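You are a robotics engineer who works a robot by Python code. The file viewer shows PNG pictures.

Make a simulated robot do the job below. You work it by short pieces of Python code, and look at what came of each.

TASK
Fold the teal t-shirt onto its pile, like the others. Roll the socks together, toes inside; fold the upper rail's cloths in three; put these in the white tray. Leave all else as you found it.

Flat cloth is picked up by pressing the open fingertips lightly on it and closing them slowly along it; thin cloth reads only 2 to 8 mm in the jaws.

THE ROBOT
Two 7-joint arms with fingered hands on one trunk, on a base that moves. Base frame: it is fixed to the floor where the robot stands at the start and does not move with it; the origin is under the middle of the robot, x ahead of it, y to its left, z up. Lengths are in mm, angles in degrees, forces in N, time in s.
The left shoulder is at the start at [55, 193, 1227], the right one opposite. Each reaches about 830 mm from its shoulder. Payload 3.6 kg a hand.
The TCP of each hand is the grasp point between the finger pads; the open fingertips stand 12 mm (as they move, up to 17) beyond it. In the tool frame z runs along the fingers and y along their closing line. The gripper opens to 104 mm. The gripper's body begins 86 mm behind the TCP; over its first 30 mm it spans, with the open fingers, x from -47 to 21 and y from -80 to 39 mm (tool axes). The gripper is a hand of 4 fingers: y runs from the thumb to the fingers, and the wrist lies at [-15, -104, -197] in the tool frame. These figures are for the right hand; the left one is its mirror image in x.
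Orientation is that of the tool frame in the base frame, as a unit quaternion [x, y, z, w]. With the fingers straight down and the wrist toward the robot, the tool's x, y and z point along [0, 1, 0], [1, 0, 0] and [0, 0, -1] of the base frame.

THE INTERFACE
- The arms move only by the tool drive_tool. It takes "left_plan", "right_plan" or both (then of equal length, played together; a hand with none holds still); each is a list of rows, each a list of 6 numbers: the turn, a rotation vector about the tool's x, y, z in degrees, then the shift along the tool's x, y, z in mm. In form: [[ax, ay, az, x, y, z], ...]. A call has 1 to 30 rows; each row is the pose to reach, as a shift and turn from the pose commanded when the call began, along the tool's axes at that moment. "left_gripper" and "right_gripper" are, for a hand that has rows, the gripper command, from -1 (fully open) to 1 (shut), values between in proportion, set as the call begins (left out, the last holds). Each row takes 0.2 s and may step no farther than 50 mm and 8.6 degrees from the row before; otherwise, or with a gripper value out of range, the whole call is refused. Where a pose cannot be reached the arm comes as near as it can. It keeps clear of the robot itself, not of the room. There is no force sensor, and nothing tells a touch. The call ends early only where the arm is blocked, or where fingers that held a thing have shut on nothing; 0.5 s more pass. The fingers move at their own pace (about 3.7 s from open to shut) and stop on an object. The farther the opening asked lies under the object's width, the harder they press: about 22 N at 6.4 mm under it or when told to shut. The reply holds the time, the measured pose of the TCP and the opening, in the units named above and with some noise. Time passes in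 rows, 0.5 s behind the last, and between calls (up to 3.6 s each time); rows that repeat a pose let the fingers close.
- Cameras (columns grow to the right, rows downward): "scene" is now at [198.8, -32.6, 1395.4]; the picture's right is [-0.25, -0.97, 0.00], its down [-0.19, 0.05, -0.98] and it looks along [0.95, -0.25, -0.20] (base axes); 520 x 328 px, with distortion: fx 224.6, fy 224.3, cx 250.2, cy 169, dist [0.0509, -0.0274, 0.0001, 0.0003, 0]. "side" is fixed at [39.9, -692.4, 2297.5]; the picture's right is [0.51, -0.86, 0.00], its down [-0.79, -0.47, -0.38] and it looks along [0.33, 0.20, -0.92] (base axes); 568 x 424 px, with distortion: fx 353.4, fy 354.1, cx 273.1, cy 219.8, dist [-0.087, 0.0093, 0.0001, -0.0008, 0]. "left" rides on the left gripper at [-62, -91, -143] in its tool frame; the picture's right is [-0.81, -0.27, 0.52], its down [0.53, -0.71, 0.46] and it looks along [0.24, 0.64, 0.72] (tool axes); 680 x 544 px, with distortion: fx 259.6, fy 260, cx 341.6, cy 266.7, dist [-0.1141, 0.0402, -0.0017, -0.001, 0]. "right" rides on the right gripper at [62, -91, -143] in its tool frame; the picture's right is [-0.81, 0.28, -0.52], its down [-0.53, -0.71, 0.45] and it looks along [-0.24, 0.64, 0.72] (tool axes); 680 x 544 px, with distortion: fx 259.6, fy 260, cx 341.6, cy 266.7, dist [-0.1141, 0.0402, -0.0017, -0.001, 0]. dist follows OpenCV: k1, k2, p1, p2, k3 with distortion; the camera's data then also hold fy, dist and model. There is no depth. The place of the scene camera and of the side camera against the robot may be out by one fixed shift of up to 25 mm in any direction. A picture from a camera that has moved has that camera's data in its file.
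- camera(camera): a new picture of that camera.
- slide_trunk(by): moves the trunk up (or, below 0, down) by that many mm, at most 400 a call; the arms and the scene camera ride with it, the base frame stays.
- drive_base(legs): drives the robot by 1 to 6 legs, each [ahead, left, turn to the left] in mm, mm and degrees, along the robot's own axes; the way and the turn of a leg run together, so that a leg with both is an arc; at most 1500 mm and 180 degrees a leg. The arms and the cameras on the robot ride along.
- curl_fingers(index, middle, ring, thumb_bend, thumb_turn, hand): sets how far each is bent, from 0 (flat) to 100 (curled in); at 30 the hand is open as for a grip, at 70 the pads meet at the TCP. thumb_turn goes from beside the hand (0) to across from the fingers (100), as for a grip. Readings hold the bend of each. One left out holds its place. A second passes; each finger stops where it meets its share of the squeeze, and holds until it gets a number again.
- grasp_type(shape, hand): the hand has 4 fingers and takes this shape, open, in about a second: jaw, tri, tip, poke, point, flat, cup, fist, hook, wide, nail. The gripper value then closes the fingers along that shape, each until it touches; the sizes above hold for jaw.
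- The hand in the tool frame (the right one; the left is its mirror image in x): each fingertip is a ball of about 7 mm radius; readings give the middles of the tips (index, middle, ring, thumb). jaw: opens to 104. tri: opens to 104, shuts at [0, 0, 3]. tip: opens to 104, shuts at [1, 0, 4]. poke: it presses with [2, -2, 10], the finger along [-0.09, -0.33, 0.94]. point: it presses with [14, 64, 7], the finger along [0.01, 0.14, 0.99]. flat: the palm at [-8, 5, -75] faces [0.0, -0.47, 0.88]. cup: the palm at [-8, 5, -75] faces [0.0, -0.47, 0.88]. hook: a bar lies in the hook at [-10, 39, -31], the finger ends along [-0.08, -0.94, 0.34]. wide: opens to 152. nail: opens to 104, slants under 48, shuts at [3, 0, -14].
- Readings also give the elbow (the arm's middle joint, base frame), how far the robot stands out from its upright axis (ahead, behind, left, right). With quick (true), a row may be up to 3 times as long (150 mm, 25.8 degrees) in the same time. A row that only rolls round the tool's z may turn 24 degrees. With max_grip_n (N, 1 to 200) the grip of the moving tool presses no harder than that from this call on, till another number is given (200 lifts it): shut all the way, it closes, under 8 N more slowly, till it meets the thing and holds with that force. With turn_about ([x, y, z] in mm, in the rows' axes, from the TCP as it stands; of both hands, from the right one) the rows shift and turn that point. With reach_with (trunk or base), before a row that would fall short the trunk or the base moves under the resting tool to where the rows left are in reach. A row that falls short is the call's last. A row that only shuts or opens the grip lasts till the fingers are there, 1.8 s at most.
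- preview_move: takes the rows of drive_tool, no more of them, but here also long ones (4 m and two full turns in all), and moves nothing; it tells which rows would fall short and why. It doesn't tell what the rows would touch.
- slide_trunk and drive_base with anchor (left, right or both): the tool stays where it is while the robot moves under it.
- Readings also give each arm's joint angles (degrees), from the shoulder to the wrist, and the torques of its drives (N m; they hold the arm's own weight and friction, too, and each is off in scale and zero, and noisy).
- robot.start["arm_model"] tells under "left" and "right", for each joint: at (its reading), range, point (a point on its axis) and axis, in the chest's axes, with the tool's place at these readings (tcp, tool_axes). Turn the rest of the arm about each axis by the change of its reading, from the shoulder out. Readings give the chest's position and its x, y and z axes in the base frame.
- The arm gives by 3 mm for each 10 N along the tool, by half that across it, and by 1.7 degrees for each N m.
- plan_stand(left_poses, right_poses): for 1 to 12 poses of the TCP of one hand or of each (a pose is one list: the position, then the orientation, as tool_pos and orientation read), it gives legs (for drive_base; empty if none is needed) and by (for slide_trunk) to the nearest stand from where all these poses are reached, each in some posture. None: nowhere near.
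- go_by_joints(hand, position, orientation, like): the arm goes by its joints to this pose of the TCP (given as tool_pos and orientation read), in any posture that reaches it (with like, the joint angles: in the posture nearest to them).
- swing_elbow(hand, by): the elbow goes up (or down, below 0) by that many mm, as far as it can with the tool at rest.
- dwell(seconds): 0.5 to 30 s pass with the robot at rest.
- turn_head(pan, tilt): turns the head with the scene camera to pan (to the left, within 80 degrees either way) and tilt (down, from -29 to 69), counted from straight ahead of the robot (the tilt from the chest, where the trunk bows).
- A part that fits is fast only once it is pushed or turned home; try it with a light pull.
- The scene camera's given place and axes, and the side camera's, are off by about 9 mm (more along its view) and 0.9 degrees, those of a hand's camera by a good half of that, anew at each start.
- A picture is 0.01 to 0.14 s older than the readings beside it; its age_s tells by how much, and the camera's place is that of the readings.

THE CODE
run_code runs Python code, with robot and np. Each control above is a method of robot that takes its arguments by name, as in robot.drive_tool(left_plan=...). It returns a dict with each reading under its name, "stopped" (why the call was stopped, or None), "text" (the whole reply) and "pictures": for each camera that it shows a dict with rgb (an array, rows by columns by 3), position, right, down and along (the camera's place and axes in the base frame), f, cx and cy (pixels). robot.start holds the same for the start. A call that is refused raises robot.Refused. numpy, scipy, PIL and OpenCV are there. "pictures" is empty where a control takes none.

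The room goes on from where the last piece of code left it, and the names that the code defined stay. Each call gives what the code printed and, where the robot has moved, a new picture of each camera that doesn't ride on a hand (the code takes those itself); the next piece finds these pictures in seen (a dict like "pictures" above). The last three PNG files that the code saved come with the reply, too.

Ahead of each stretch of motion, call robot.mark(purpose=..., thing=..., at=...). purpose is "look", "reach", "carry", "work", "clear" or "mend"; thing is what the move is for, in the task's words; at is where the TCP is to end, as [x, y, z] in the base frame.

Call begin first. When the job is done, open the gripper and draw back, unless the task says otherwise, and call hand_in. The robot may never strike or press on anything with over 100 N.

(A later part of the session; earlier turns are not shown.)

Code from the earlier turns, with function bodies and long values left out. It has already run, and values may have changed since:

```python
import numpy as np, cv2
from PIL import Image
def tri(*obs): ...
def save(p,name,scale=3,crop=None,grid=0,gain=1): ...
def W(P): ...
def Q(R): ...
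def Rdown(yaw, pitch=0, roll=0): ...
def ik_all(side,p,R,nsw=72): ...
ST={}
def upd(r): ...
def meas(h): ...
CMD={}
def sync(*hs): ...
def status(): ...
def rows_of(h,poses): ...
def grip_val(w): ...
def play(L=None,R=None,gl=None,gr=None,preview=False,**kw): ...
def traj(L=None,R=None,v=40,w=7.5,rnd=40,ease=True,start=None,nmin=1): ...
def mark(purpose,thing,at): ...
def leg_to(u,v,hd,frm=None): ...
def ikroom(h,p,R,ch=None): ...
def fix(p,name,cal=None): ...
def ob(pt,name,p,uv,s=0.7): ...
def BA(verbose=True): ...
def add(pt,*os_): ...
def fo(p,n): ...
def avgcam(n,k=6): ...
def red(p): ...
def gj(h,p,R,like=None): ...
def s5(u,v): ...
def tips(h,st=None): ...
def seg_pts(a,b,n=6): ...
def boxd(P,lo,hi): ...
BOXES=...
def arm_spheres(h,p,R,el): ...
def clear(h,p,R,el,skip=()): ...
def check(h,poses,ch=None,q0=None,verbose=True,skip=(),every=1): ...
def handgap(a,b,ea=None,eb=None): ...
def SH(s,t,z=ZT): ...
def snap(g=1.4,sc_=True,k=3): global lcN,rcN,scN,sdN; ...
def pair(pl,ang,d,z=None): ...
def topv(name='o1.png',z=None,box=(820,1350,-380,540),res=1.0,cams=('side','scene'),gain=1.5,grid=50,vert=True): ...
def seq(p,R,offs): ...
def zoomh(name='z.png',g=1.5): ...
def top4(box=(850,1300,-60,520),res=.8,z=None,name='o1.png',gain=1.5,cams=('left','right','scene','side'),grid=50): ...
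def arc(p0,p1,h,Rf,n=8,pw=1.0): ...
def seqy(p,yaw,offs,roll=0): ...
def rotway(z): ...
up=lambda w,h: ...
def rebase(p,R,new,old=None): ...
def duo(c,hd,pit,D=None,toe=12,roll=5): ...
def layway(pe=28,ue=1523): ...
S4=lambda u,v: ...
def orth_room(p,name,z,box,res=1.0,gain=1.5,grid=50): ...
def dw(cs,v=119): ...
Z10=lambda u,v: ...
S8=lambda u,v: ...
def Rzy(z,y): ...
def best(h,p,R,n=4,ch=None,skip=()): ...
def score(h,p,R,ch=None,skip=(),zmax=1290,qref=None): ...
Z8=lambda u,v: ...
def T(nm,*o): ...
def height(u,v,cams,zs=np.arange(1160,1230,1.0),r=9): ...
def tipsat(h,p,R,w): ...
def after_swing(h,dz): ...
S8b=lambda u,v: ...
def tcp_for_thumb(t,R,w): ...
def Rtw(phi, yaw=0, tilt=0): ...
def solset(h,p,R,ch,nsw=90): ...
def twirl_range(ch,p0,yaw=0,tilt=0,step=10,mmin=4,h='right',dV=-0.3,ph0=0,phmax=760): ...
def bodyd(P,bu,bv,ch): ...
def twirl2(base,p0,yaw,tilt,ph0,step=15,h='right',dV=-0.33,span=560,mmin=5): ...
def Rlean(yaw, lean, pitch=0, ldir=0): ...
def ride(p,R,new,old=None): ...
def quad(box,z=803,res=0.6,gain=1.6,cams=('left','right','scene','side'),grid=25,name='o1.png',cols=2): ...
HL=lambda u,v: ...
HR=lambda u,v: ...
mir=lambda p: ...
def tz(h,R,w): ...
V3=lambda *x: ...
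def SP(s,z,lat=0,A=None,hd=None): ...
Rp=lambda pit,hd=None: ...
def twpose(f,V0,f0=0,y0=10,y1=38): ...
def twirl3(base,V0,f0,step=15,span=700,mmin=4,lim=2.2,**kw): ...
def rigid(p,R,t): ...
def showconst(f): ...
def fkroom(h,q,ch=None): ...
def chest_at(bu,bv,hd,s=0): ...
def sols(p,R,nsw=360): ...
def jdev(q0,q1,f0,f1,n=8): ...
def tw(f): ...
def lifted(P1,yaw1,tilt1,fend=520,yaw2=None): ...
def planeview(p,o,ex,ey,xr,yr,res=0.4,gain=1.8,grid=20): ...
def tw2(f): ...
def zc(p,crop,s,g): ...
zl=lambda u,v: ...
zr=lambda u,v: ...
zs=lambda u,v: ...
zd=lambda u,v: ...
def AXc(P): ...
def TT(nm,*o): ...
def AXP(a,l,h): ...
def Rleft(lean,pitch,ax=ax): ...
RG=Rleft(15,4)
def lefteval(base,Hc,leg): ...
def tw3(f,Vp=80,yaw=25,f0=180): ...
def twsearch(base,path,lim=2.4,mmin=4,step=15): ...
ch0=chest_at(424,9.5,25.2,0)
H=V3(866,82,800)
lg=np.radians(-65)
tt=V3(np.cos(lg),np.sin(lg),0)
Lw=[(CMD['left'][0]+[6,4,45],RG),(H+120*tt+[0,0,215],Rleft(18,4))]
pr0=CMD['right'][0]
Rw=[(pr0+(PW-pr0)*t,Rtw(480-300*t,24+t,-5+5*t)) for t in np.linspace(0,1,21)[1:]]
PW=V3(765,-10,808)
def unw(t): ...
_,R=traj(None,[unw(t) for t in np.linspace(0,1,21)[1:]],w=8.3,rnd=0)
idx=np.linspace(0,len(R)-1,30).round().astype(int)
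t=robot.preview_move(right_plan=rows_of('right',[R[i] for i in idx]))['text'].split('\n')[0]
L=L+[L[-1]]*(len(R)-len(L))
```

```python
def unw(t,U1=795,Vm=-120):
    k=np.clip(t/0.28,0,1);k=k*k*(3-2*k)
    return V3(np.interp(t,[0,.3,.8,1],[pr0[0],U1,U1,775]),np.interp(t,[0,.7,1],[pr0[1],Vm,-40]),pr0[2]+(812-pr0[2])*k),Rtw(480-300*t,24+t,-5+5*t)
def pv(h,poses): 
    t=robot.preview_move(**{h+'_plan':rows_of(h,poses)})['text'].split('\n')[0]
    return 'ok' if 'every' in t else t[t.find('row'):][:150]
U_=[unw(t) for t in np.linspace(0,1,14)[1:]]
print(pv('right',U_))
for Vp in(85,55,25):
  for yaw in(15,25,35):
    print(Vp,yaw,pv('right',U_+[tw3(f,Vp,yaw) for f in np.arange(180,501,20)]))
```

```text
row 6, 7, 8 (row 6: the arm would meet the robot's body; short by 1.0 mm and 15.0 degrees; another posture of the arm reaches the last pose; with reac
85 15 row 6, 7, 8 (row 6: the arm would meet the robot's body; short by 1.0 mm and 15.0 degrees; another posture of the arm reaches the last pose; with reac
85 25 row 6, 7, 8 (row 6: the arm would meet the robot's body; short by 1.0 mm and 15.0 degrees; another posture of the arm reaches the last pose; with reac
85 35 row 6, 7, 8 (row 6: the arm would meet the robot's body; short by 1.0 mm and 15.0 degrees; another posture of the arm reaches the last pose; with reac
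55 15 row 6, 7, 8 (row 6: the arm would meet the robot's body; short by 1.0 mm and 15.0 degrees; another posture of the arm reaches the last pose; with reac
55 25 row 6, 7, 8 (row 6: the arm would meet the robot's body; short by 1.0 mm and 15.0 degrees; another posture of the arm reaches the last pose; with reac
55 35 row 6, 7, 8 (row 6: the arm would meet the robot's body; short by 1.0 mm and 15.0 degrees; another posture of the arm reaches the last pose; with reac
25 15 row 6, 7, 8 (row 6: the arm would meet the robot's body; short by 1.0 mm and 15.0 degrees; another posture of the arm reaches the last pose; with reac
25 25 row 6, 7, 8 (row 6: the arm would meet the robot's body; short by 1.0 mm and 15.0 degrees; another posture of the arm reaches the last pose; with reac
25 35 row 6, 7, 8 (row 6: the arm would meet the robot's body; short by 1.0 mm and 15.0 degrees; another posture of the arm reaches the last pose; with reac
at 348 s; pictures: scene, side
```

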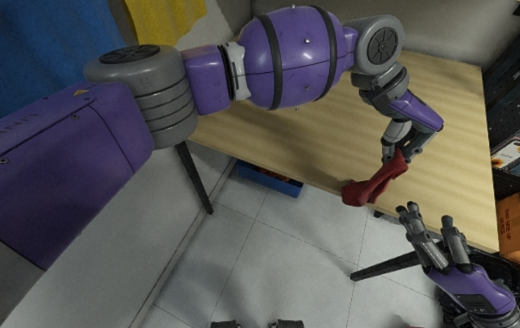

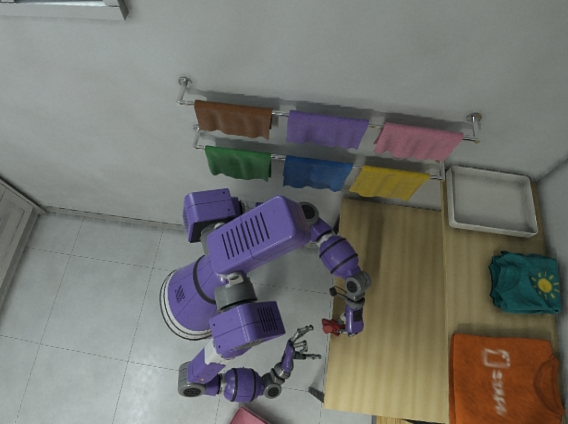

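```python
q0=np.array(ST['right_joint angles'],float)
PRE=(V3(775,-10,810),Rtw(180,25))
s=sols(*PRE,nsw=72);s=s[(s[:,5]>0)&(s[:,10]>8)];print(s.round())
q1=s[np.abs(s[:,2]+50).argmin(),:7]
for t in np.linspace(0,1,11):
    q=q0+(q1-q0)*t;p,R=fkroom('right',q)
    corners=np.array([p+R@np.array(v) for v in[(10,56,11),(-9,52,11),(0,-59,10),(-47,40,-45),(62,-91,-143)]])
    print(round(t,1),p.round(),R[:,2],'maxU',corners[:,0].max().round(),'gapL',round(handgap(Lw[1],(p,R))))
```

```text
[[  19.   31.  -72.   70.   60.  106.  -38.  606. -269.  945.    9.]
 [  16.   30.  -67.   70.   56.  103.  -36.  594. -271.  944.   12.]
 [  14.   29.  -61.   70.   52.  101.  -35.  581. -272.  943.   14.]
 [  11.   27.  -56.   70.   49.   98.  -33.  568. -271.  941.   17.]
 [   8.   26.  -50.   70.   45.   96.  -31.  555. -270.  940.   19.]
 [   6.   24.  -45.   70.   41.   94.  -29.  542. -267.  939.   21.]
 [   4.   22.  -40.   70.   37.   92.  -26.  530. -263.  938.   23.]
 [   2.   20.  -36.   70.   33.   91.  -24.  518. -258.  938.   24.]
 [   1.   17.  -31.   70.   29.   89.  -21.  507. -252.  937.   26.]
 [  -1.   15.  -26.   70.   25.   88.  -19.  496. -245.  937.   27.]
 [  -2.   12.  -22.   70.   21.   87.  -16.  486. -237.  936.   28.]
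 [  -3.   10.  -18.   70.   17.   86.  -13.  476. -229.  936.   29.]
 [  -4.    7.  -13.   70.   12.   85.  -10.  467. -219.  936.   30.]
 [  -4.    5.   -9.   70.    8.   84.   -7.  459. -209.  936.   28.]
 [  -4.    2.   -5.   70.    4.   84.   -4.  452. -198.  936.   25.]
 [  -5.   -1.   -1.   70.   -0.   84.   -1.  446. -187.  936.   22.]
 [  -5.   -4.    3.   70.   -5.   84.    2.  441. -175.  936.   19.]
 [  -4.   -7.    8.   70.   -9.   84.    5.  437. -162.  937.   16.]
 [  -4.   -9.   12.   70.  -13.   85.    8.  434. -150.  937.   14.]
 [  -3.  -12.   16.   70.  -18.   86.   11.  432. -137.  938.   11.]
 [  -2.  -15.   21.   70.  -22.   87.   13.  432. -124.  939.    8.]]
0.0 [ 788. -127.  954.] [0.9 0.4 0.1] maxU 820.0 gapL 149
0.1 [ 816. -109.  871.] [1.  0.3 0. ] maxU 842.0 gapL 160
0.2 [829. -96. 800.] [1.  0.2 0.1] maxU 851.0 gapL 207
0.3 [833. -86. 746.] [0.9 0.3 0.1] maxU 850.0 gapL 259
0.4 [834. -78. 710.] [0.9 0.5 0.1] maxU 851.0 gapL 298
0.5 [835. -69. 691.] [ 0.8  0.6 -0. ] maxU 866.0 gapL 286
0.6 [836. -58. 689.] [ 0.7  0.7 -0.2] maxU 880.0 gapL 272
0.7 [835. -45. 701.] [ 0.6  0.7 -0.3] maxU 885.0 gapL 288
0.8 [828. -30. 728.] [ 0.7  0.6 -0.4] maxU 872.0 gapL 259
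0.9 [809. -17. 767.] [ 0.8  0.5 -0.3] maxU 843.0 gapL 229
1.0 [775. -10. 810.] [ 0.9  0.4 -0. ] maxU 789.0 gapL 214
at 348 s; pictures: none, as the robot has not moved
```

```python
def unw(t,U1=800,Vm=-120,ym=25,tm=0,zm=812):
    k=np.clip(t/0.28,0,1);k=k*k*(3-2*k);b=np.interp(t,[0,.25,.6,1],[0,1,1,0])
    return V3(np.interp(t,[0,.3,.8,1],[pr0[0],U1,U1,775]),np.interp(t,[0,.3,.7,1],[pr0[1],Vm,Vm,-40]),pr0[2]+(zm-pr0[2])*k+(812-zm)*np.clip((t-.6)/.4,0,1)),Rtw(480-300*t,24+t+(ym-25)*b,-5+5*t+tm*b)
for kw in[dict(ym=45),dict(ym=5),dict(tm=20),dict(tm=-20),dict(Vm=-190),dict(ym=45,tm=20),dict(ym=45,tm=-20)]:
    print(kw,pv('right',[unw(t,**kw) for t in np.linspace(0,1,25)[1:]]))
```

```text
{'ym': 45} row 15 (row 15: joint 7 at its end (1 is at the shoulder); short by 0.0 mm and 268.0 degrees; another posture of the arm reaches the last pose; with r
{'ym': 5} row 15, 16, 17, 18, 19, 20, 21, 22, 23, 24 (row 15: joint 5, 7 at its end (1 is at the shoulder); short by 2.0 mm and 139.0 degrees; another posture o
{'tm': 20} row 15, 16, 17, 18, 19, 20, 21, 22, 23, 24 (row 15: joint 5, 7 at its end (1 is at the shoulder); short by 2.0 mm and 142.0 degrees; another posture o
{'tm': -20} row 9, 11, 12, 13, 14, 15, 16, 17, 18, 19, 20, 21, 22, 23, 24 (row 9: the arm would meet the robot's body; short by 0.0 mm and 6.0 degrees; another po
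{'Vm': -190} row 12, 13, 14, 15 (row 12: the arm would meet the robot's body; short by 0.0 mm and 10.0 degrees; another posture of the arm reaches the last pose; w
{'ym': 45, 'tm': 20} row 15, 16, 17, 18, 19, 20, 21, 22, 23, 24 (row 15: joint 5, 7 at its end (1 is at the shoulder); short by 1.0 mm and 143.0 degrees; another posture o
{'ym': 45, 'tm': -20} row 12, 14, 15, 16, 17, 18, 19, 20, 21, 22, 23, 24 (row 12: the arm would meet the robot's body; short by 0.0 mm and 9.0 degrees; another posture of t
at 352 s; pictures: scene, side
```

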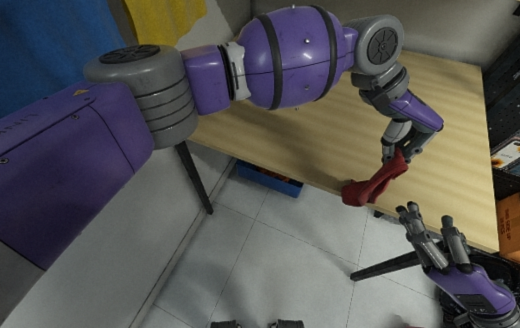

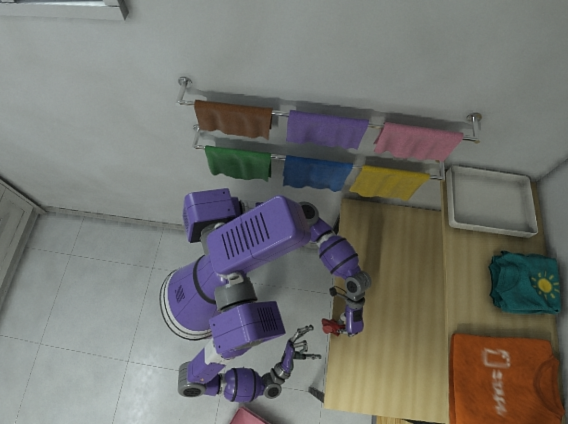

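```python
ts=np.linspace(0,0.385,9)[1:]
_,R=traj(None,[unw(t) for t in ts],w=8.3,rnd=0);print(len(R),pv('right',R))
L,_=traj(Lw,None,v=10,rnd=25);print(len(L));L=L+[L[-1]]*(len(R)-len(L))
play(L,R,gr=grip_val(58));status();snap()
```

```text
15 ok
11
t 357.2 stopped: None base [424.1   9.5  25.2] chest [ 455.1   24.2 1235. ] pitch 22.5 trunk [-456.0, 81.0] out [570.0, 260.0, 260.0, 360.0]
  left [ 916.7  -27.4 1013.5] [-66.3   3.7 -18.1] w 0.0 elbow [ 695.2  265.3 1187. ] q [104.3, -8.9, -83.8, 55.1, 114.9, -64.0, -30.6] cmd-meas [-0.   0.6  1.5]
  right [ 799.8 -120.1  811.4] [  79.8  -84.5 -124.5] w 56.8 elbow [ 348.3 -245.4 1015. ] q [-29.9, -0.3, 15.4, 124.6, 48.5, -22.3, 142.7] cmd-meas [0.2 0.1 0.6]
at 358 s; pictures: scene, side, h.png, scene.png
```

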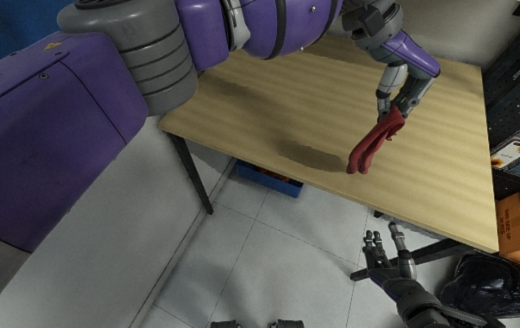

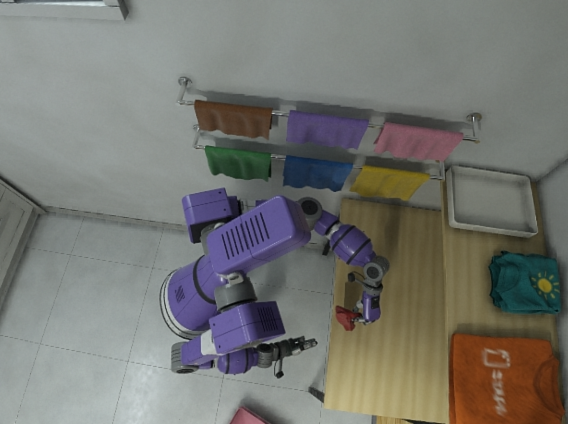

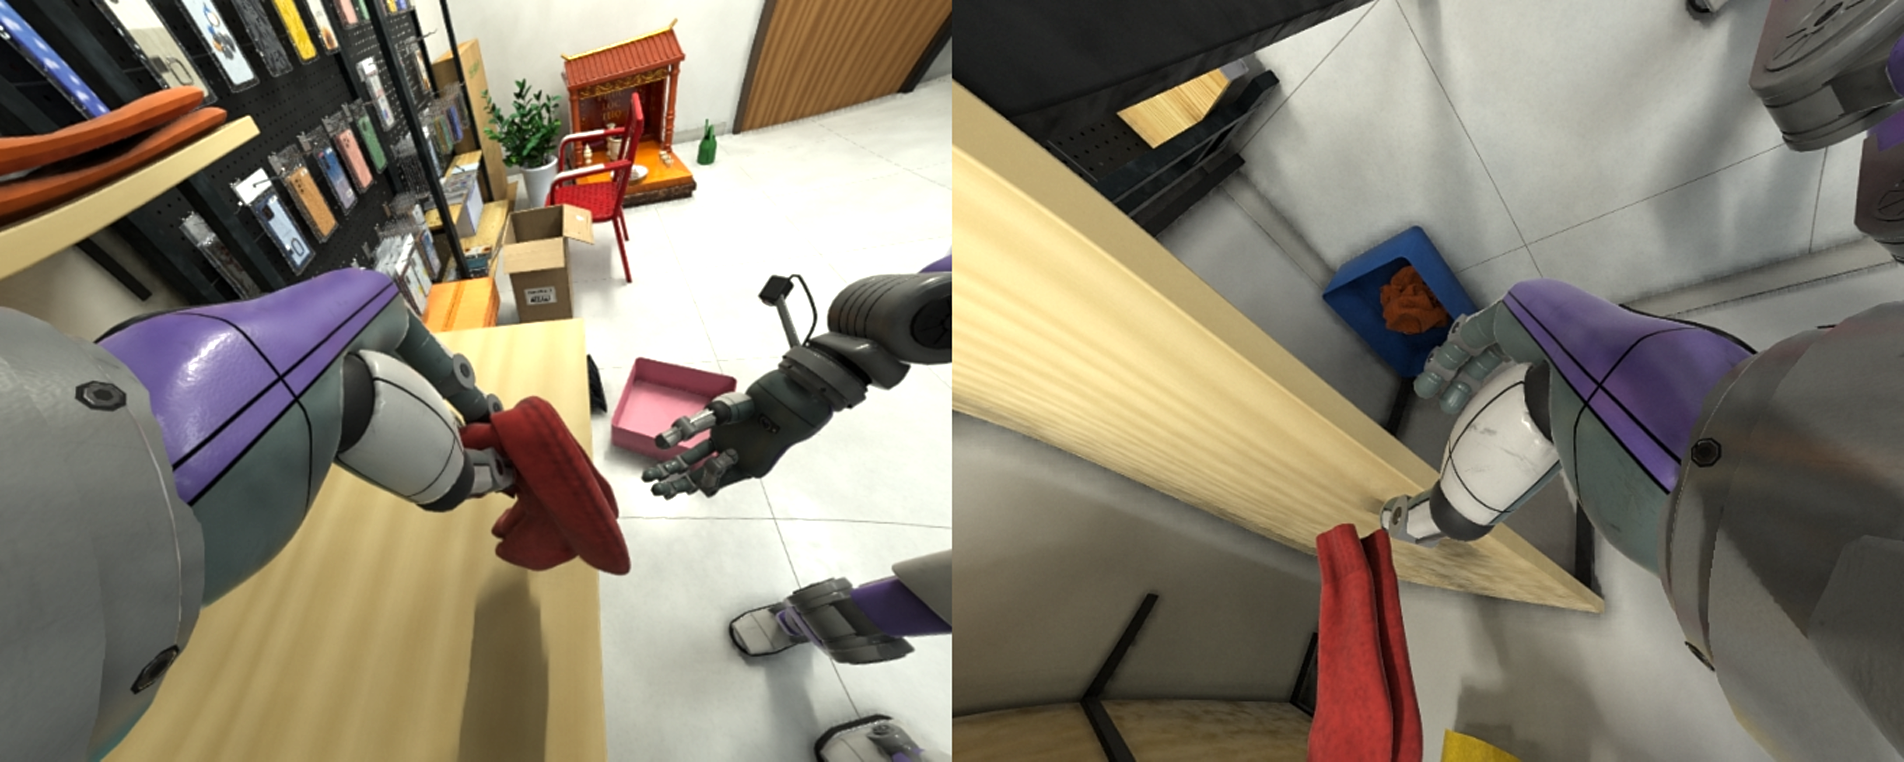

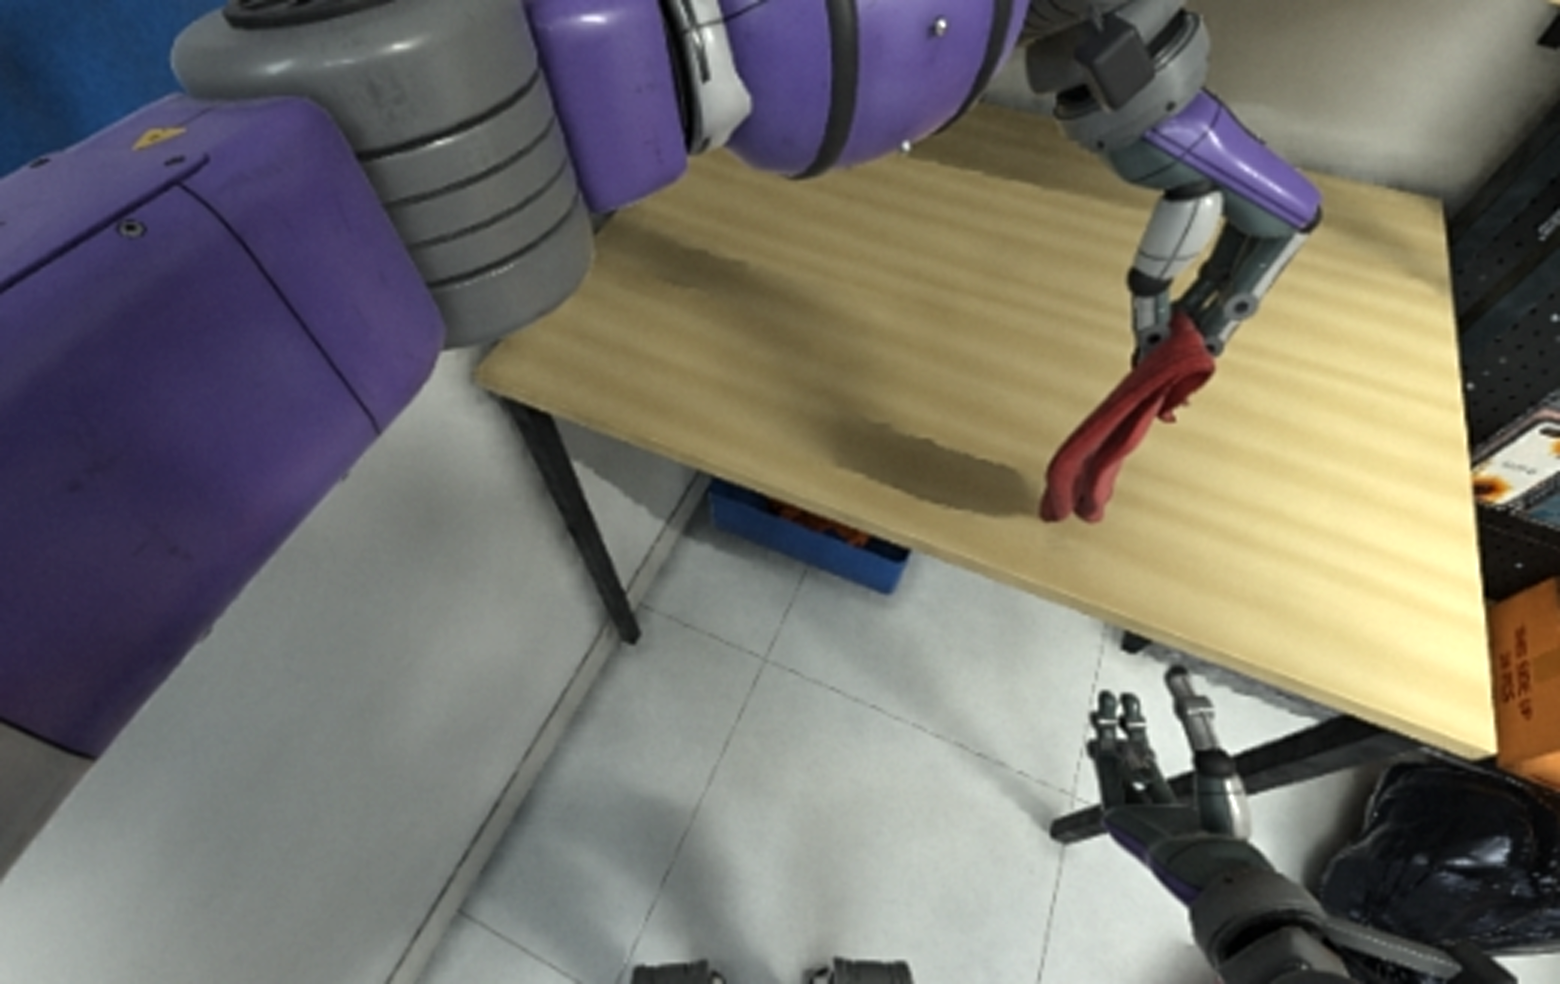

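```python
q0=np.array(ST['right_joint angles'],float)
def jpath(h,q0,q1,n=10,show=True):
    out=[]
    for t in np.linspace(0,1,n+1):
        p,R=fkroom(h,q0+(q1-q0)*t)
        corners=np.array([p+R@np.array(v) for v in[(10,40,11),(-9,40,11),(0,-40,10),(-47,40,-45),(62,-91,-143)]])
        out.append(np.r_[p,corners[:,0].max()])
        if show: print(round(t,1),p.round(),R[:,2],'maxU',corners[:,0].max().round())
    return np.array(out)
for PP in((760,-30,810),(730,-30,810),(760,-90,810)):
  for f in(180,240,300):
    s=sols(V3(*PP),Rtw(f,25),nsw=72);s=s[(s[:,5]>0)&(s[:,10]>8)&(s[:,1]>8)]
    for q1 in s[::4]:
        o=jpath('right',q0,q1[:7],show=False);print(PP,f,q1[:7].round(),'minz',o[:,2].min().round(),'maxU',o[:,3].max().round())
```

```text
(760, -30, 810) 180 [ 14.  32. -66.  71.  55. 105. -36.] minz 805.0 maxU 854.0
(760, -30, 810) 180 [  3.  25. -45.  71.  40.  96. -28.] minz 800.0 maxU 855.0
(760, -30, 810) 180 [ -4.  16. -26.  71.  25.  90. -18.] minz 794.0 maxU 857.0
(760, -30, 810) 240 [  8.  23. -59.  81.  77. 105.   8.] minz 810.0 maxU 860.0
(760, -30, 810) 240 [ -2.  15. -40.  81.  63.  92.  13.] minz 810.0 maxU 854.0
(760, -30, 810) 300 [ 17.  34. -77. 109. 116. 105.  47.] minz 810.0 maxU 872.0
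(760, -30, 810) 300 [  0.  28. -55. 109. 104.  89.  41.] minz 810.0 maxU 864.0
(760, -30, 810) 300 [-12.  17. -38. 109.  94.  73.  38.] minz 810.0 maxU 853.0
(730, -30, 810) 180 [  8.  29. -61.  71.  49. 105. -36.] minz 804.0 maxU 848.0
(730, -30, 810) 180 [ -2.  22. -40.  71.  35.  97. -27.] minz 797.0 maxU 849.0
(730, -30, 810) 180 [ -8.  13. -22.  71.  19.  91. -16.] minz 791.0 maxU 850.0
(730, -30, 810) 240 [  2.  20. -55.  81.  71. 104.   9.] minz 810.0 maxU 852.0
(730, -30, 810) 240 [ -7.  11. -37.  81.  57.  92.  15.] minz 810.0 maxU 846.0
(730, -30, 810) 300 [ 10.  31. -73. 108. 109. 103.  45.] minz 810.0 maxU 863.0
(730, -30, 810) 300 [ -6.  24. -53. 108.  98.  87.  41.] minz 810.0 maxU 853.0
(730, -30, 810) 300 [-17.  13. -37. 108.  87.  70.  41.] minz 810.0 maxU 840.0
(760, -90, 810) 180 [  7.  36. -58.  70.  53. 107. -28.] minz 798.0 maxU 853.0
(760, -90, 810) 180 [ -3.  28. -36.  70.  38.  98. -20.] minz 795.0 maxU 855.0
(760, -90, 810) 180 [ -8.  18. -18.  70.  23.  92.  -9.] minz 793.0 maxU 857.0
(760, -90, 810) 240 [  3.  30. -56.  84.  78. 105.  14.] minz 810.0 maxU 858.0
(760, -90, 810) 240 [ -8.  21. -36.  84.  64.  92.  18.] minz 810.0 maxU 853.0
(760, -90, 810) 240 [-14.   9. -19.  84.  49.  80.  26.] minz 809.0 maxU 848.0
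(760, -90, 810) 300 [ 16.  44. -79. 112. 117. 105.  54.] minz 810.0 maxU 867.0
(760, -90, 810) 300 [ -4.  38. -55. 112. 106.  90.  48.] minz 810.0 maxU 861.0
(760, -90, 810) 300 [-17.  26. -35. 112.  96.  73.  45.] minz 810.0 maxU 851.0
(760, -90, 810) 300 [-25.  12. -21. 112.  86.  56.  44.] minz 810.0 maxU 838.0
at 358 s; pictures: none, as the robot has not moved
```

```python
PP=V3(735,-70,810);s=sols(PP,Rtw(240,25),nsw=72);s=s[(s[:,5]>0)&(s[:,10]>8)&(s[:,1]>8)]
q1=s[np.abs(s[:,2]+30).argmin(),:7];o=jpath('right',q0,q1,show=False);print(q1.round(),o[:,3].max())
if o[:,3].max()<848:
    gj('right',PP,Rtw(240,25),like=q1.tolist());status()
    U_=[(V3(750,-40,810),Rtw(210,25)),(V3(775,-10,810),Rtw(180,25))]
    for Vp in(85,55):
      for yaw in(15,25,35):
        print(Vp,yaw,pv('right',U_+[tw3(f,Vp,yaw) for f in np.arange(180,501,12)]))
```

```text
[-12.  12. -30.  83.  55.  89.  20.] 844.5242596539863
Traceback (most recent call last):
  File "code177", line 4, in <module>
    gj('right',PP,Rtw(240,25),like=q1.tolist());status()
    ~~^^^^^^^^^^^^^^^^^^^^^^^^^^^^^^^^^^^^^^^^^
  File "code23", line 5, in gj
    r=upd(robot.go_by_joints(**a));sync(h);return r
          ~~~~~~~~~~~~~~~~~~^^^^^
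Refused: it found no way there; nothing moved
at 358 s; pictures: scene, side
```

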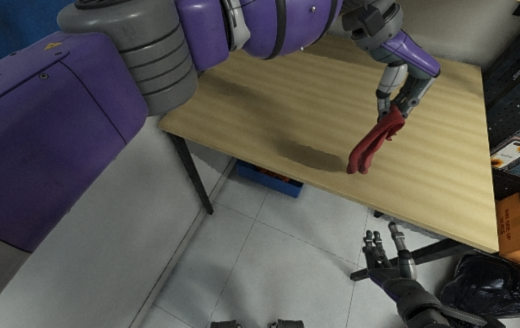

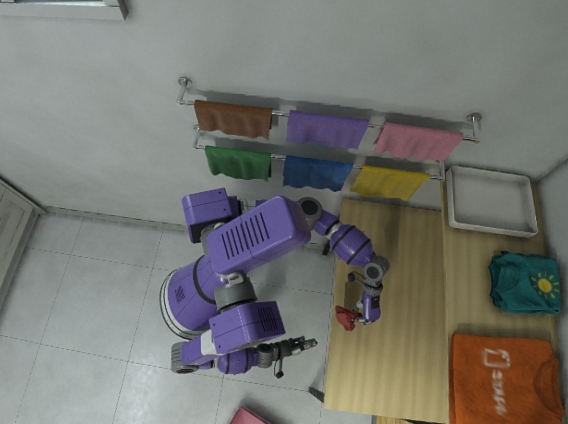

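```python
def jp2(q0,q1):
    mu=-1e9;mw=1e9;mz=1e9
    for t in np.linspace(0,1,13):
        p,R=fkroom('right',q0+(q1-q0)*t)
        mu=max(mu,max((p+R@np.array(v))[0]+7 for v in[(10,36,4),(-9,33,4),(0,-37,3)]))
        w=p+R@[-15,-104,-197];mw=min(mw,np.hypot(w[0]-424,w[1]-9));mz=min(mz,p[2])
    return round(mu),round(mw),round(mz)
res=[]
for U1 in(730,760):
  for V1 in(-60,-120,-180):
    for yaw in(10,25,40):
        s=sols(V3(U1,V1,810),Rtw(180,yaw),nsw=36);s=s[(s[:,5]>0)&(s[:,10]>10)&(s[:,1]>18)]
        for q1 in s: res.append((jp2(q0,q1[:7]),U1,V1,yaw,q1[:7].round()))
res=[r for r in res if r[0][1]>195];res.sort(key=lambda r:r[0][0])
for r in res[:8]: print(r)
```

```text
((846, 240, 786), 730, -180, 10, array([-14.,  22., -21.,  68.,  38., 104., -16.]))
((847, 200, 792), 730, -120, 10, array([ -8.,  23., -34.,  71.,  42., 104., -28.]))
((848, 232, 790), 730, -120, 25, array([ -9.,  27., -30.,  69.,  34., 101., -16.]))
((848, 263, 784), 730, -180, 25, array([-14.,  26., -18.,  64.,  30., 104.,  -4.]))
((849, 203, 795), 730, -60, 25, array([ -6.,  22., -34.,  71.,  32.,  97., -22.]))
((849, 242, 790), 730, -120, 25, array([-12.,  22., -21.,  69.,  27.,  98., -10.]))
((850, 196, 801), 730, -60, 40, array([  9.,  38., -64.,  70.,  45., 105., -23.]))
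((850, 273, 787), 730, -180, 25, array([-15.,  21.,  -9.,  64.,  23., 101.,   1.]))
at 358 s; pictures: none, as the robot has not moved
```

```python
gj('right',V3(730,-120,810),Rtw(180,25),like=[-9,27,-30,69,34,101,-16]);status()
for Vp in(85,50):
  for yaw in(10,25):
    print(Vp,yaw,pv('right',[(V3(790,Vp-20,808),Rtw(180,yaw))]+[tw3(f,Vp,yaw) for f in np.arange(180,501,12)]))
```

```text
Traceback (most recent call last):
  File "code179", line 1, in <module>
    gj('right',V3(730,-120,810),Rtw(180,25),like=[-9,27,-30,69,34,101,-16]);status()
    ~~^^^^^^^^^^^^^^^^^^^^^^^^^^^^^^^^^^^^^^^^^^^^^^^^^^^^^^^^^^^^^^^^^^^^^
  File "code23", line 5, in gj
    r=upd(robot.go_by_joints(**a));sync(h);return r
          ~~~~~~~~~~~~~~~~~~^^^^^
Refused: it found no way there; nothing moved
at 358 s; pictures: scene, side
```

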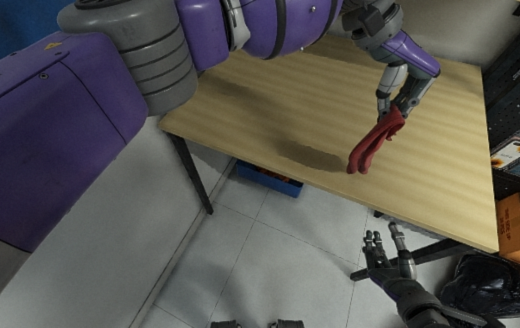

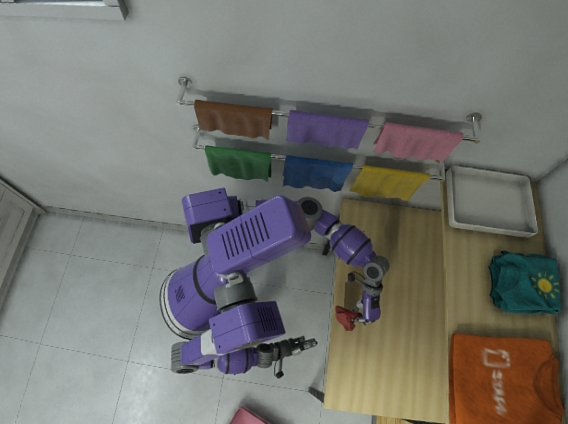

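```python
def jp3(q0,q1):
    md=1e9
    for t in np.linspace(0,1,21):
        p,R=fkroom('right',q0+(q1-q0)*t)
        P=np.array([p+R@np.array(v) for v in[(10,36,4),(-9,33,4),(0,-37,3),(-40,40,-45),(62,-91,-143)]])
        md=min(md,(boxd(P,*BOXES['table'])-8).min())
    return round(md)
done=False
for PP,yaw in(((780,-130,900),25),((760,-190,880),25),((740,-240,850),25),((720,-300,850),25),((700,-300,900),10)):
    s=sols(V3(*PP),Rtw(180,yaw),nsw=36);s=s[(s[:,5]>0)&(s[:,10]>10)&(s[:,1]>18)]
    if not len(s): print(PP,'none');continue
    q1=s[len(s)//2,:7];c=jp3(q0,q1);print(PP,q1.round(),c)
    if c<10: continue
    try: gj('right',V3(*PP),Rtw(180,yaw),like=q1.tolist());done=True;break
    except robot.Refused as e: print('  ',e)
status()
```

```text
(780, -130, 900) [-20.  36. -18.  97.  37.  85. -19.] 16
   it found no way there; nothing moved
(760, -190, 880) [-23.  37. -16.  87.  38.  95. -11.] 14
   it found no way there; nothing moved
(740, -240, 850) [-23.  26.  -1.  72.  26.  99.   7.] 12
   it found no way there; nothing moved
(720, -300, 850) [-22.  19.  17.  62.  16. 104.  24.] 12
   it found no way there; nothing moved
(700, -300, 900) [-38.  24.   4.  85.  37. 100.  -2.] 27
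   it found no way there; nothing moved
t 357.2 stopped: None base [424.1   9.5  25.2] chest [ 455.1   24.2 1235. ] pitch 22.5 trunk [-456.0, 81.0] out [570.0, 260.0, 260.0, 360.0]
  left [ 916.7  -27.4 1013.5] [-66.3   3.7 -18.1] w 0.0 elbow [ 695.2  265.3 1187. ] q [104.3, -8.9, -83.8, 55.1, 114.9, -64.0, -30.6] cmd-meas [-0.   0.6  1.5]
  right [ 799.8 -120.1  811.4] [  79.8  -84.5 -124.5] w 56.8 elbow [ 348.3 -245.4 1015. ] q [-29.9, -0.3, 15.4, 124.6, 48.5, -22.3, 142.7] cmd-meas [0.2 0.1 0.6]
at 358 s; pictures: scene, side
```

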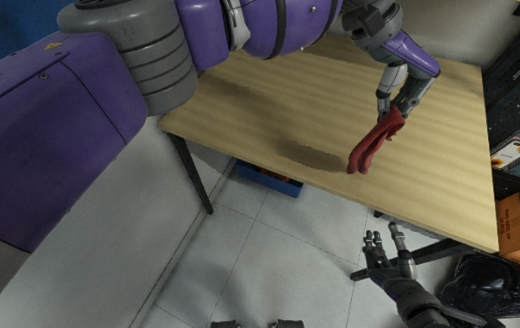

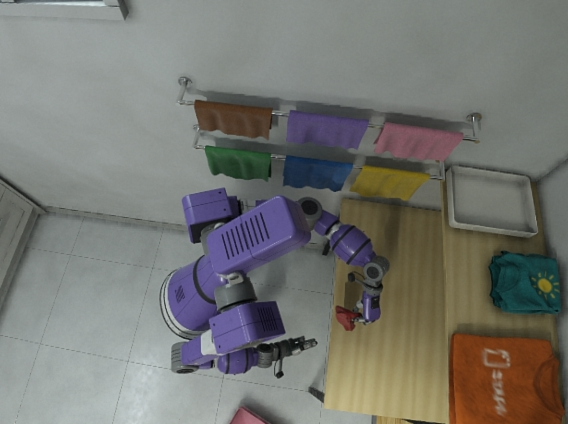

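```python
def jrows(h,qs,n=24):
    q=np.array(qs,float);way=[]
    off=CMD[h][0]-fkroom(h,q[0])[0]
    for t in np.linspace(0,len(q)-1,n+1)[1:]:
        i=min(int(t),len(q)-2);p,R=fkroom(h,q[i]+(q[i+1]-q[i])*(t-i));way.append((p+off,R))
    return way
qE=np.array([-9,27,-30,69,34,101,-16.])
way=jrows('right',[q0,qE]);way[-1]=(V3(730,-120,810),Rtw(180,25))
_,R=traj(None,way,w=8.3,rnd=0);print(len(R));print(pv('right',way))
print(max(p[0] for p,_ in way))
for Vp in(85,50):
  for yaw in(10,25):
    print(Vp,yaw,pv('right',way[1::2]+[(V3(790,Vp-20,808),Rtw(180,yaw))]+[tw3(f,Vp,yaw) for f in np.arange(180,501,20)]))
```

```text
25
row 24 (row 24: joint 7 at its end (1 is at the shoulder); short by 6.0 mm and 142.0 degrees; another posture of the arm reaches the last pose; with r
814.6686364895183
85 10 row 12, 13, 14, 15 (row 12: joint 7 at its end (1 is at the shoulder); short by 10.0 mm and 143.0 degrees; another posture of the arm reaches the last
85 25 row 12, 13, 14, 15 (row 12: joint 7 at its end (1 is at the shoulder); short by 10.0 mm and 143.0 degrees; another posture of the arm reaches the last
50 10 row 12, 13, 14, 15 (row 12: joint 7 at its end (1 is at the shoulder); short by 10.0 mm and 143.0 degrees; another posture of the arm reaches the last
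50 25 row 12, 13, 14, 15 (row 12: joint 7 at its end (1 is at the shoulder); short by 10.0 mm and 143.0 degrees; another posture of the arm reaches the last
at 358 s; pictures: scene, side
```

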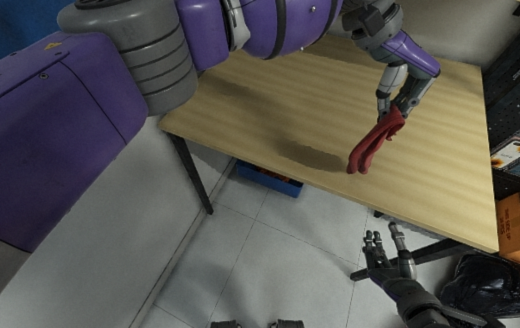

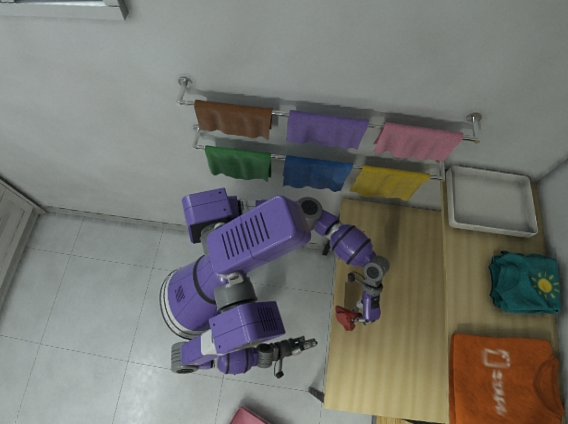

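```python
play(None,R[:13]);play(None,R[13:]);status()
def rows_un(h,poses):
    rows=np.array(rows_of(h,poses));prev=np.zeros(3)
    for r in rows:
        a=np.linalg.norm(r[:3])
        if a>1e-6:
            u=r[:3]/a;c=[u*(a+360*k) for k in(-2,-1,0,1)];r[:3]=min(c,key=lambda v:np.linalg.norm(v-prev))
        prev=r[:3].copy()
    return rows.tolist()
def pv(h,poses): 
    t=robot.preview_move(**{h+'_plan':rows_un(h,poses)})['text'].split('\n')[0]
    return 'ok' if 'every' in t else t[t.find('row'):][:170]
for Vp in(85,50):
  for yaw in(10,25):
    print(Vp,yaw,pv('right',[(V3(790,Vp-20,808),Rtw(180,yaw))]+[tw3(f,Vp,yaw) for f in np.arange(180,501,12)]))
```

```text
t 364.2 stopped: None base [424.1   9.5  25.2] chest [ 455.    23.9 1235.5] pitch 22.4 trunk [-456.0, 81.0] out [570.0, 260.0, 260.0, 320.0]
  left [ 916.9  -27.1 1013.5] [-66.3   3.7 -18.1] w 0.0 elbow [ 694.8  264.3 1188. ] q [104.2, -8.9, -83.8, 55.0, 114.9, -64.0, -30.8] cmd-meas [-0.1  0.4  1.5]
  right [ 729.4 -120.3  809.2] [ 46.1  89.8 -21.2] w 56.8 elbow [ 438.5 -268.   965. ] q [-13.9, 12.5, -5.5, 68.9, 13.7, 94.9, -0.7] cmd-meas [0.6 0.3 0.8]
85 10 ok
85 25 ok
50 10 ok
50 25 ok
at 364 s; pictures: scene, side
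```

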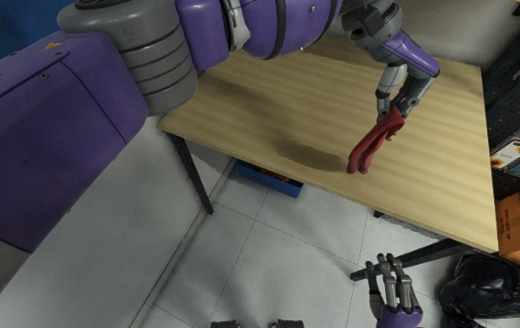

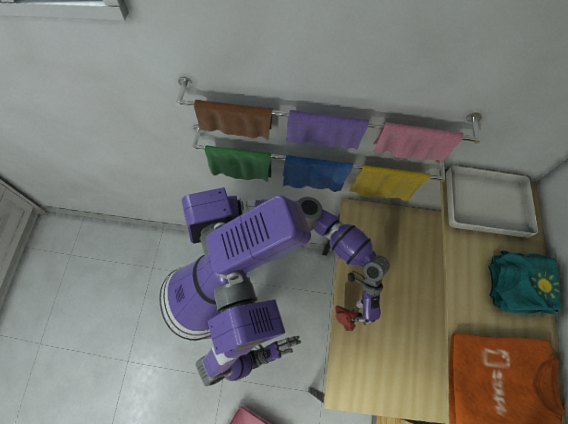

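```python
rc_old=rcN
pl_=avgcam('left',6);ps_=avgcam('scene',6);pd_=avgcam('side',6);pr_=avgcam('right',6)
fl,fs,fd,fr=fix(pl_,'left'),fix(ps_,'scene'),fix(pd_,'side'),fix(pr_,'right')
save(ps_,'z.png',scale=12,crop=(335,95,425,185),grid=10,gain=1.6)
save(pl_,'z2.png',scale=7,crop=(330,270,470,420),grid=10,gain=2.2)
a=zc(rc_old,(240,360,360,544),5,1.8);b=zc(pd_,(325,290,386,336),20,1.6)
Image.fromarray(np.hstack([a,b])).save('z3.png')
```

```text
at 364 s; pictures: z.png, z2.png, z3.png
```

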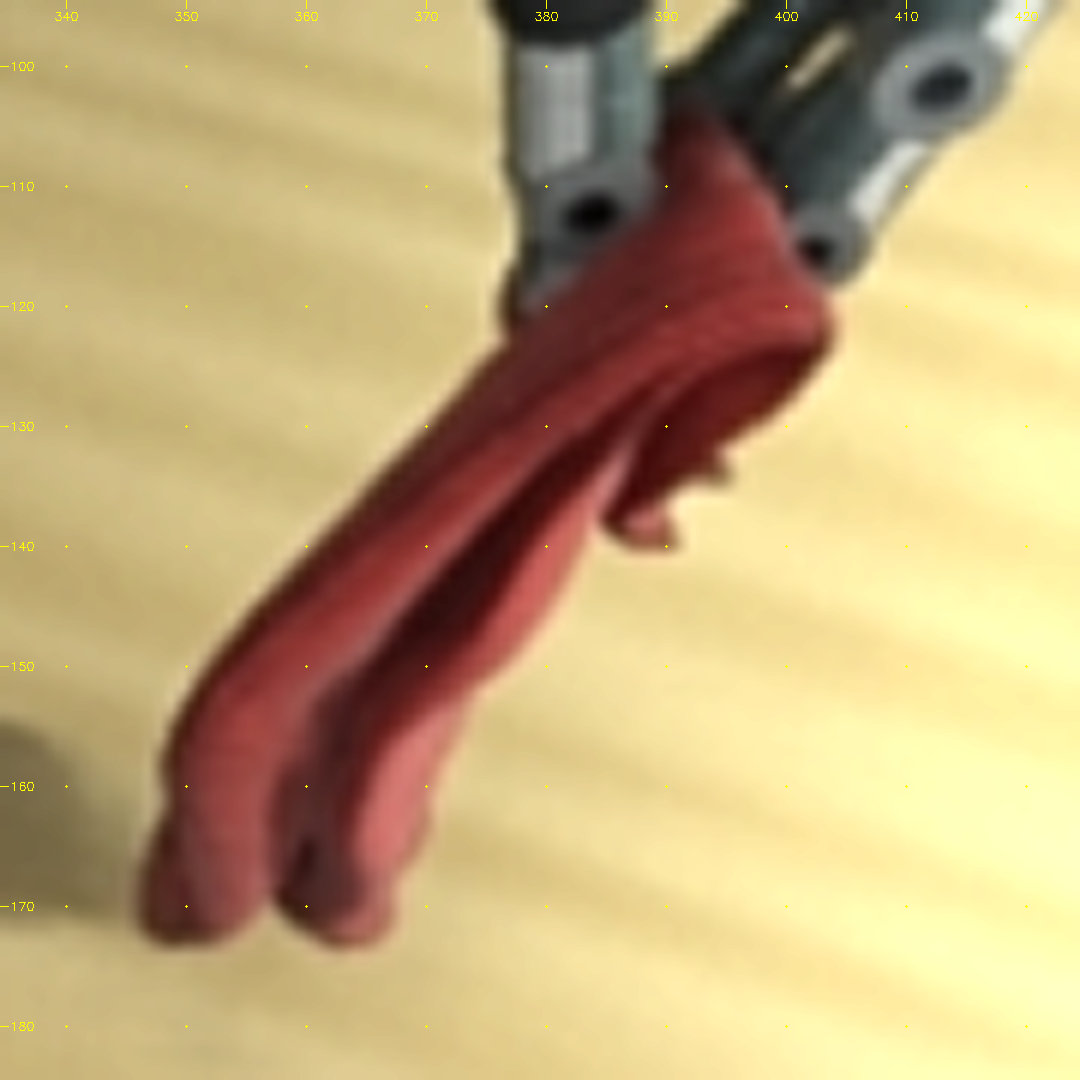

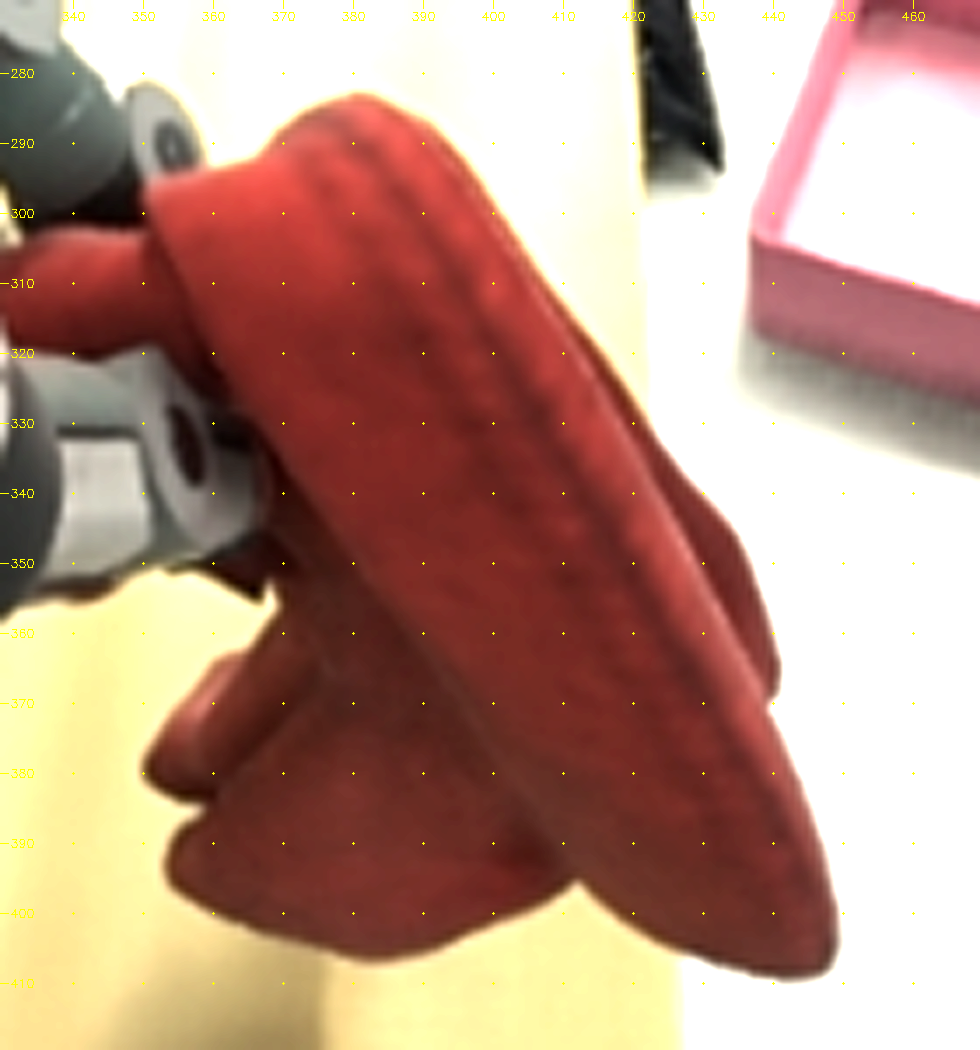

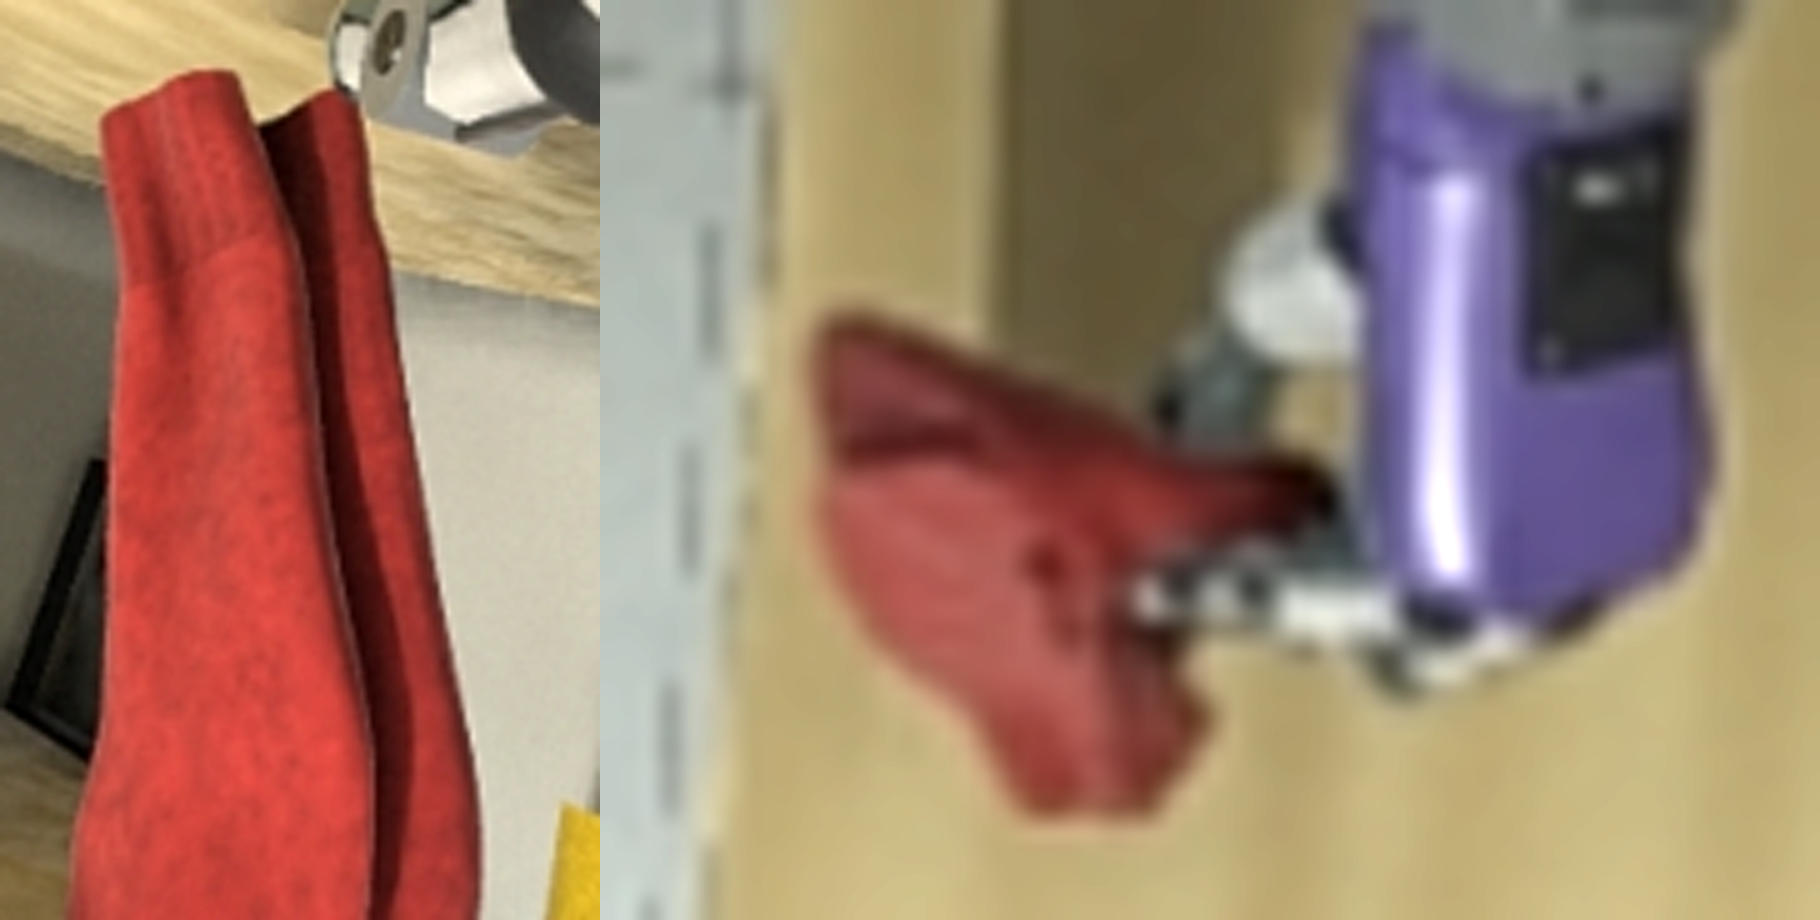

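```python
fro=fix(rc_old,'right')
def T2(nm,*o):
    X,e=tri(*o);print(nm,W(X),'rel',W(X)-meas('left')[0],'err',e)
zd=lambda u,v:(325+(u-600)/20-.5,290+v/20-.5); zr=lambda u,v:(240+u/5-.5,360+v/5-.5)
T2('inner cuff far',(fro,zr(102,118)),(fd,zd(1215,720)))
T2('inner cuff near',(fro,zr(235,72)),(fd,zd(1020,815)))
T2('inner cuff near',(fro,zr(235,72)),(fs,(363,172)))
T2('outer cuff near',(fro,zr(350,92)),(fs,(348,172)))
T2('outer cuff far',(fro,zr(255,128)),(fl,(353,393)))
T2('outer heel',(fl,(447,405)),(fd,zd(825,325)))
T2('outer heel',(fl,(447,405)),(fs,(352,165)))
T2('inner heel',(fl,(441,366)),(fs,(366,165)))
T2('toe',(fs,(390,139)),(fd,zd(1045,565)))
T2('ridge near',(fl,(382,284)),(fs,(403,122)))
```

```text
inner cuff far [956.7 -41.5 845.4] rel [  39.9  -14.4 -168.1] err [4.6 4.6]
inner cuff near [915.6 -55.9 833.9] rel [  -1.3  -28.8 -179.6] err [5.3 5.3]
inner cuff near [916.  -50.7 834.3] rel [  -0.9  -23.6 -179.2] err [2. 2.]
outer cuff near [908.5 -20.7 827.2] rel [  -8.4    6.4 -186.3] err [0.1 0.1]
outer cuff far [945.6 -18.4 838.2] rel [  28.8    8.8 -175.3] err [5.7 5.7]
outer heel [853.6   9.9 954. ] rel [-63.2  37.  -59.5] err [1.2 1.2]
outer heel [850.8   0.5 930.4] rel [-66.   27.6 -83.1] err [4.5 4.5]
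inner heel [853.9 -24.1 940.3] rel [-63.    3.1 -73.2] err [2. 2.]
toe [889.9 -38.  990.3] rel [-27.  -10.8 -23.2] err [4. 4.]
ridge near [ 889.8  -40.1 1030.1] rel [-27.1 -13.   16.6] err [1. 1.]
at 364 s; pictures: none, as the robot has not moved
```

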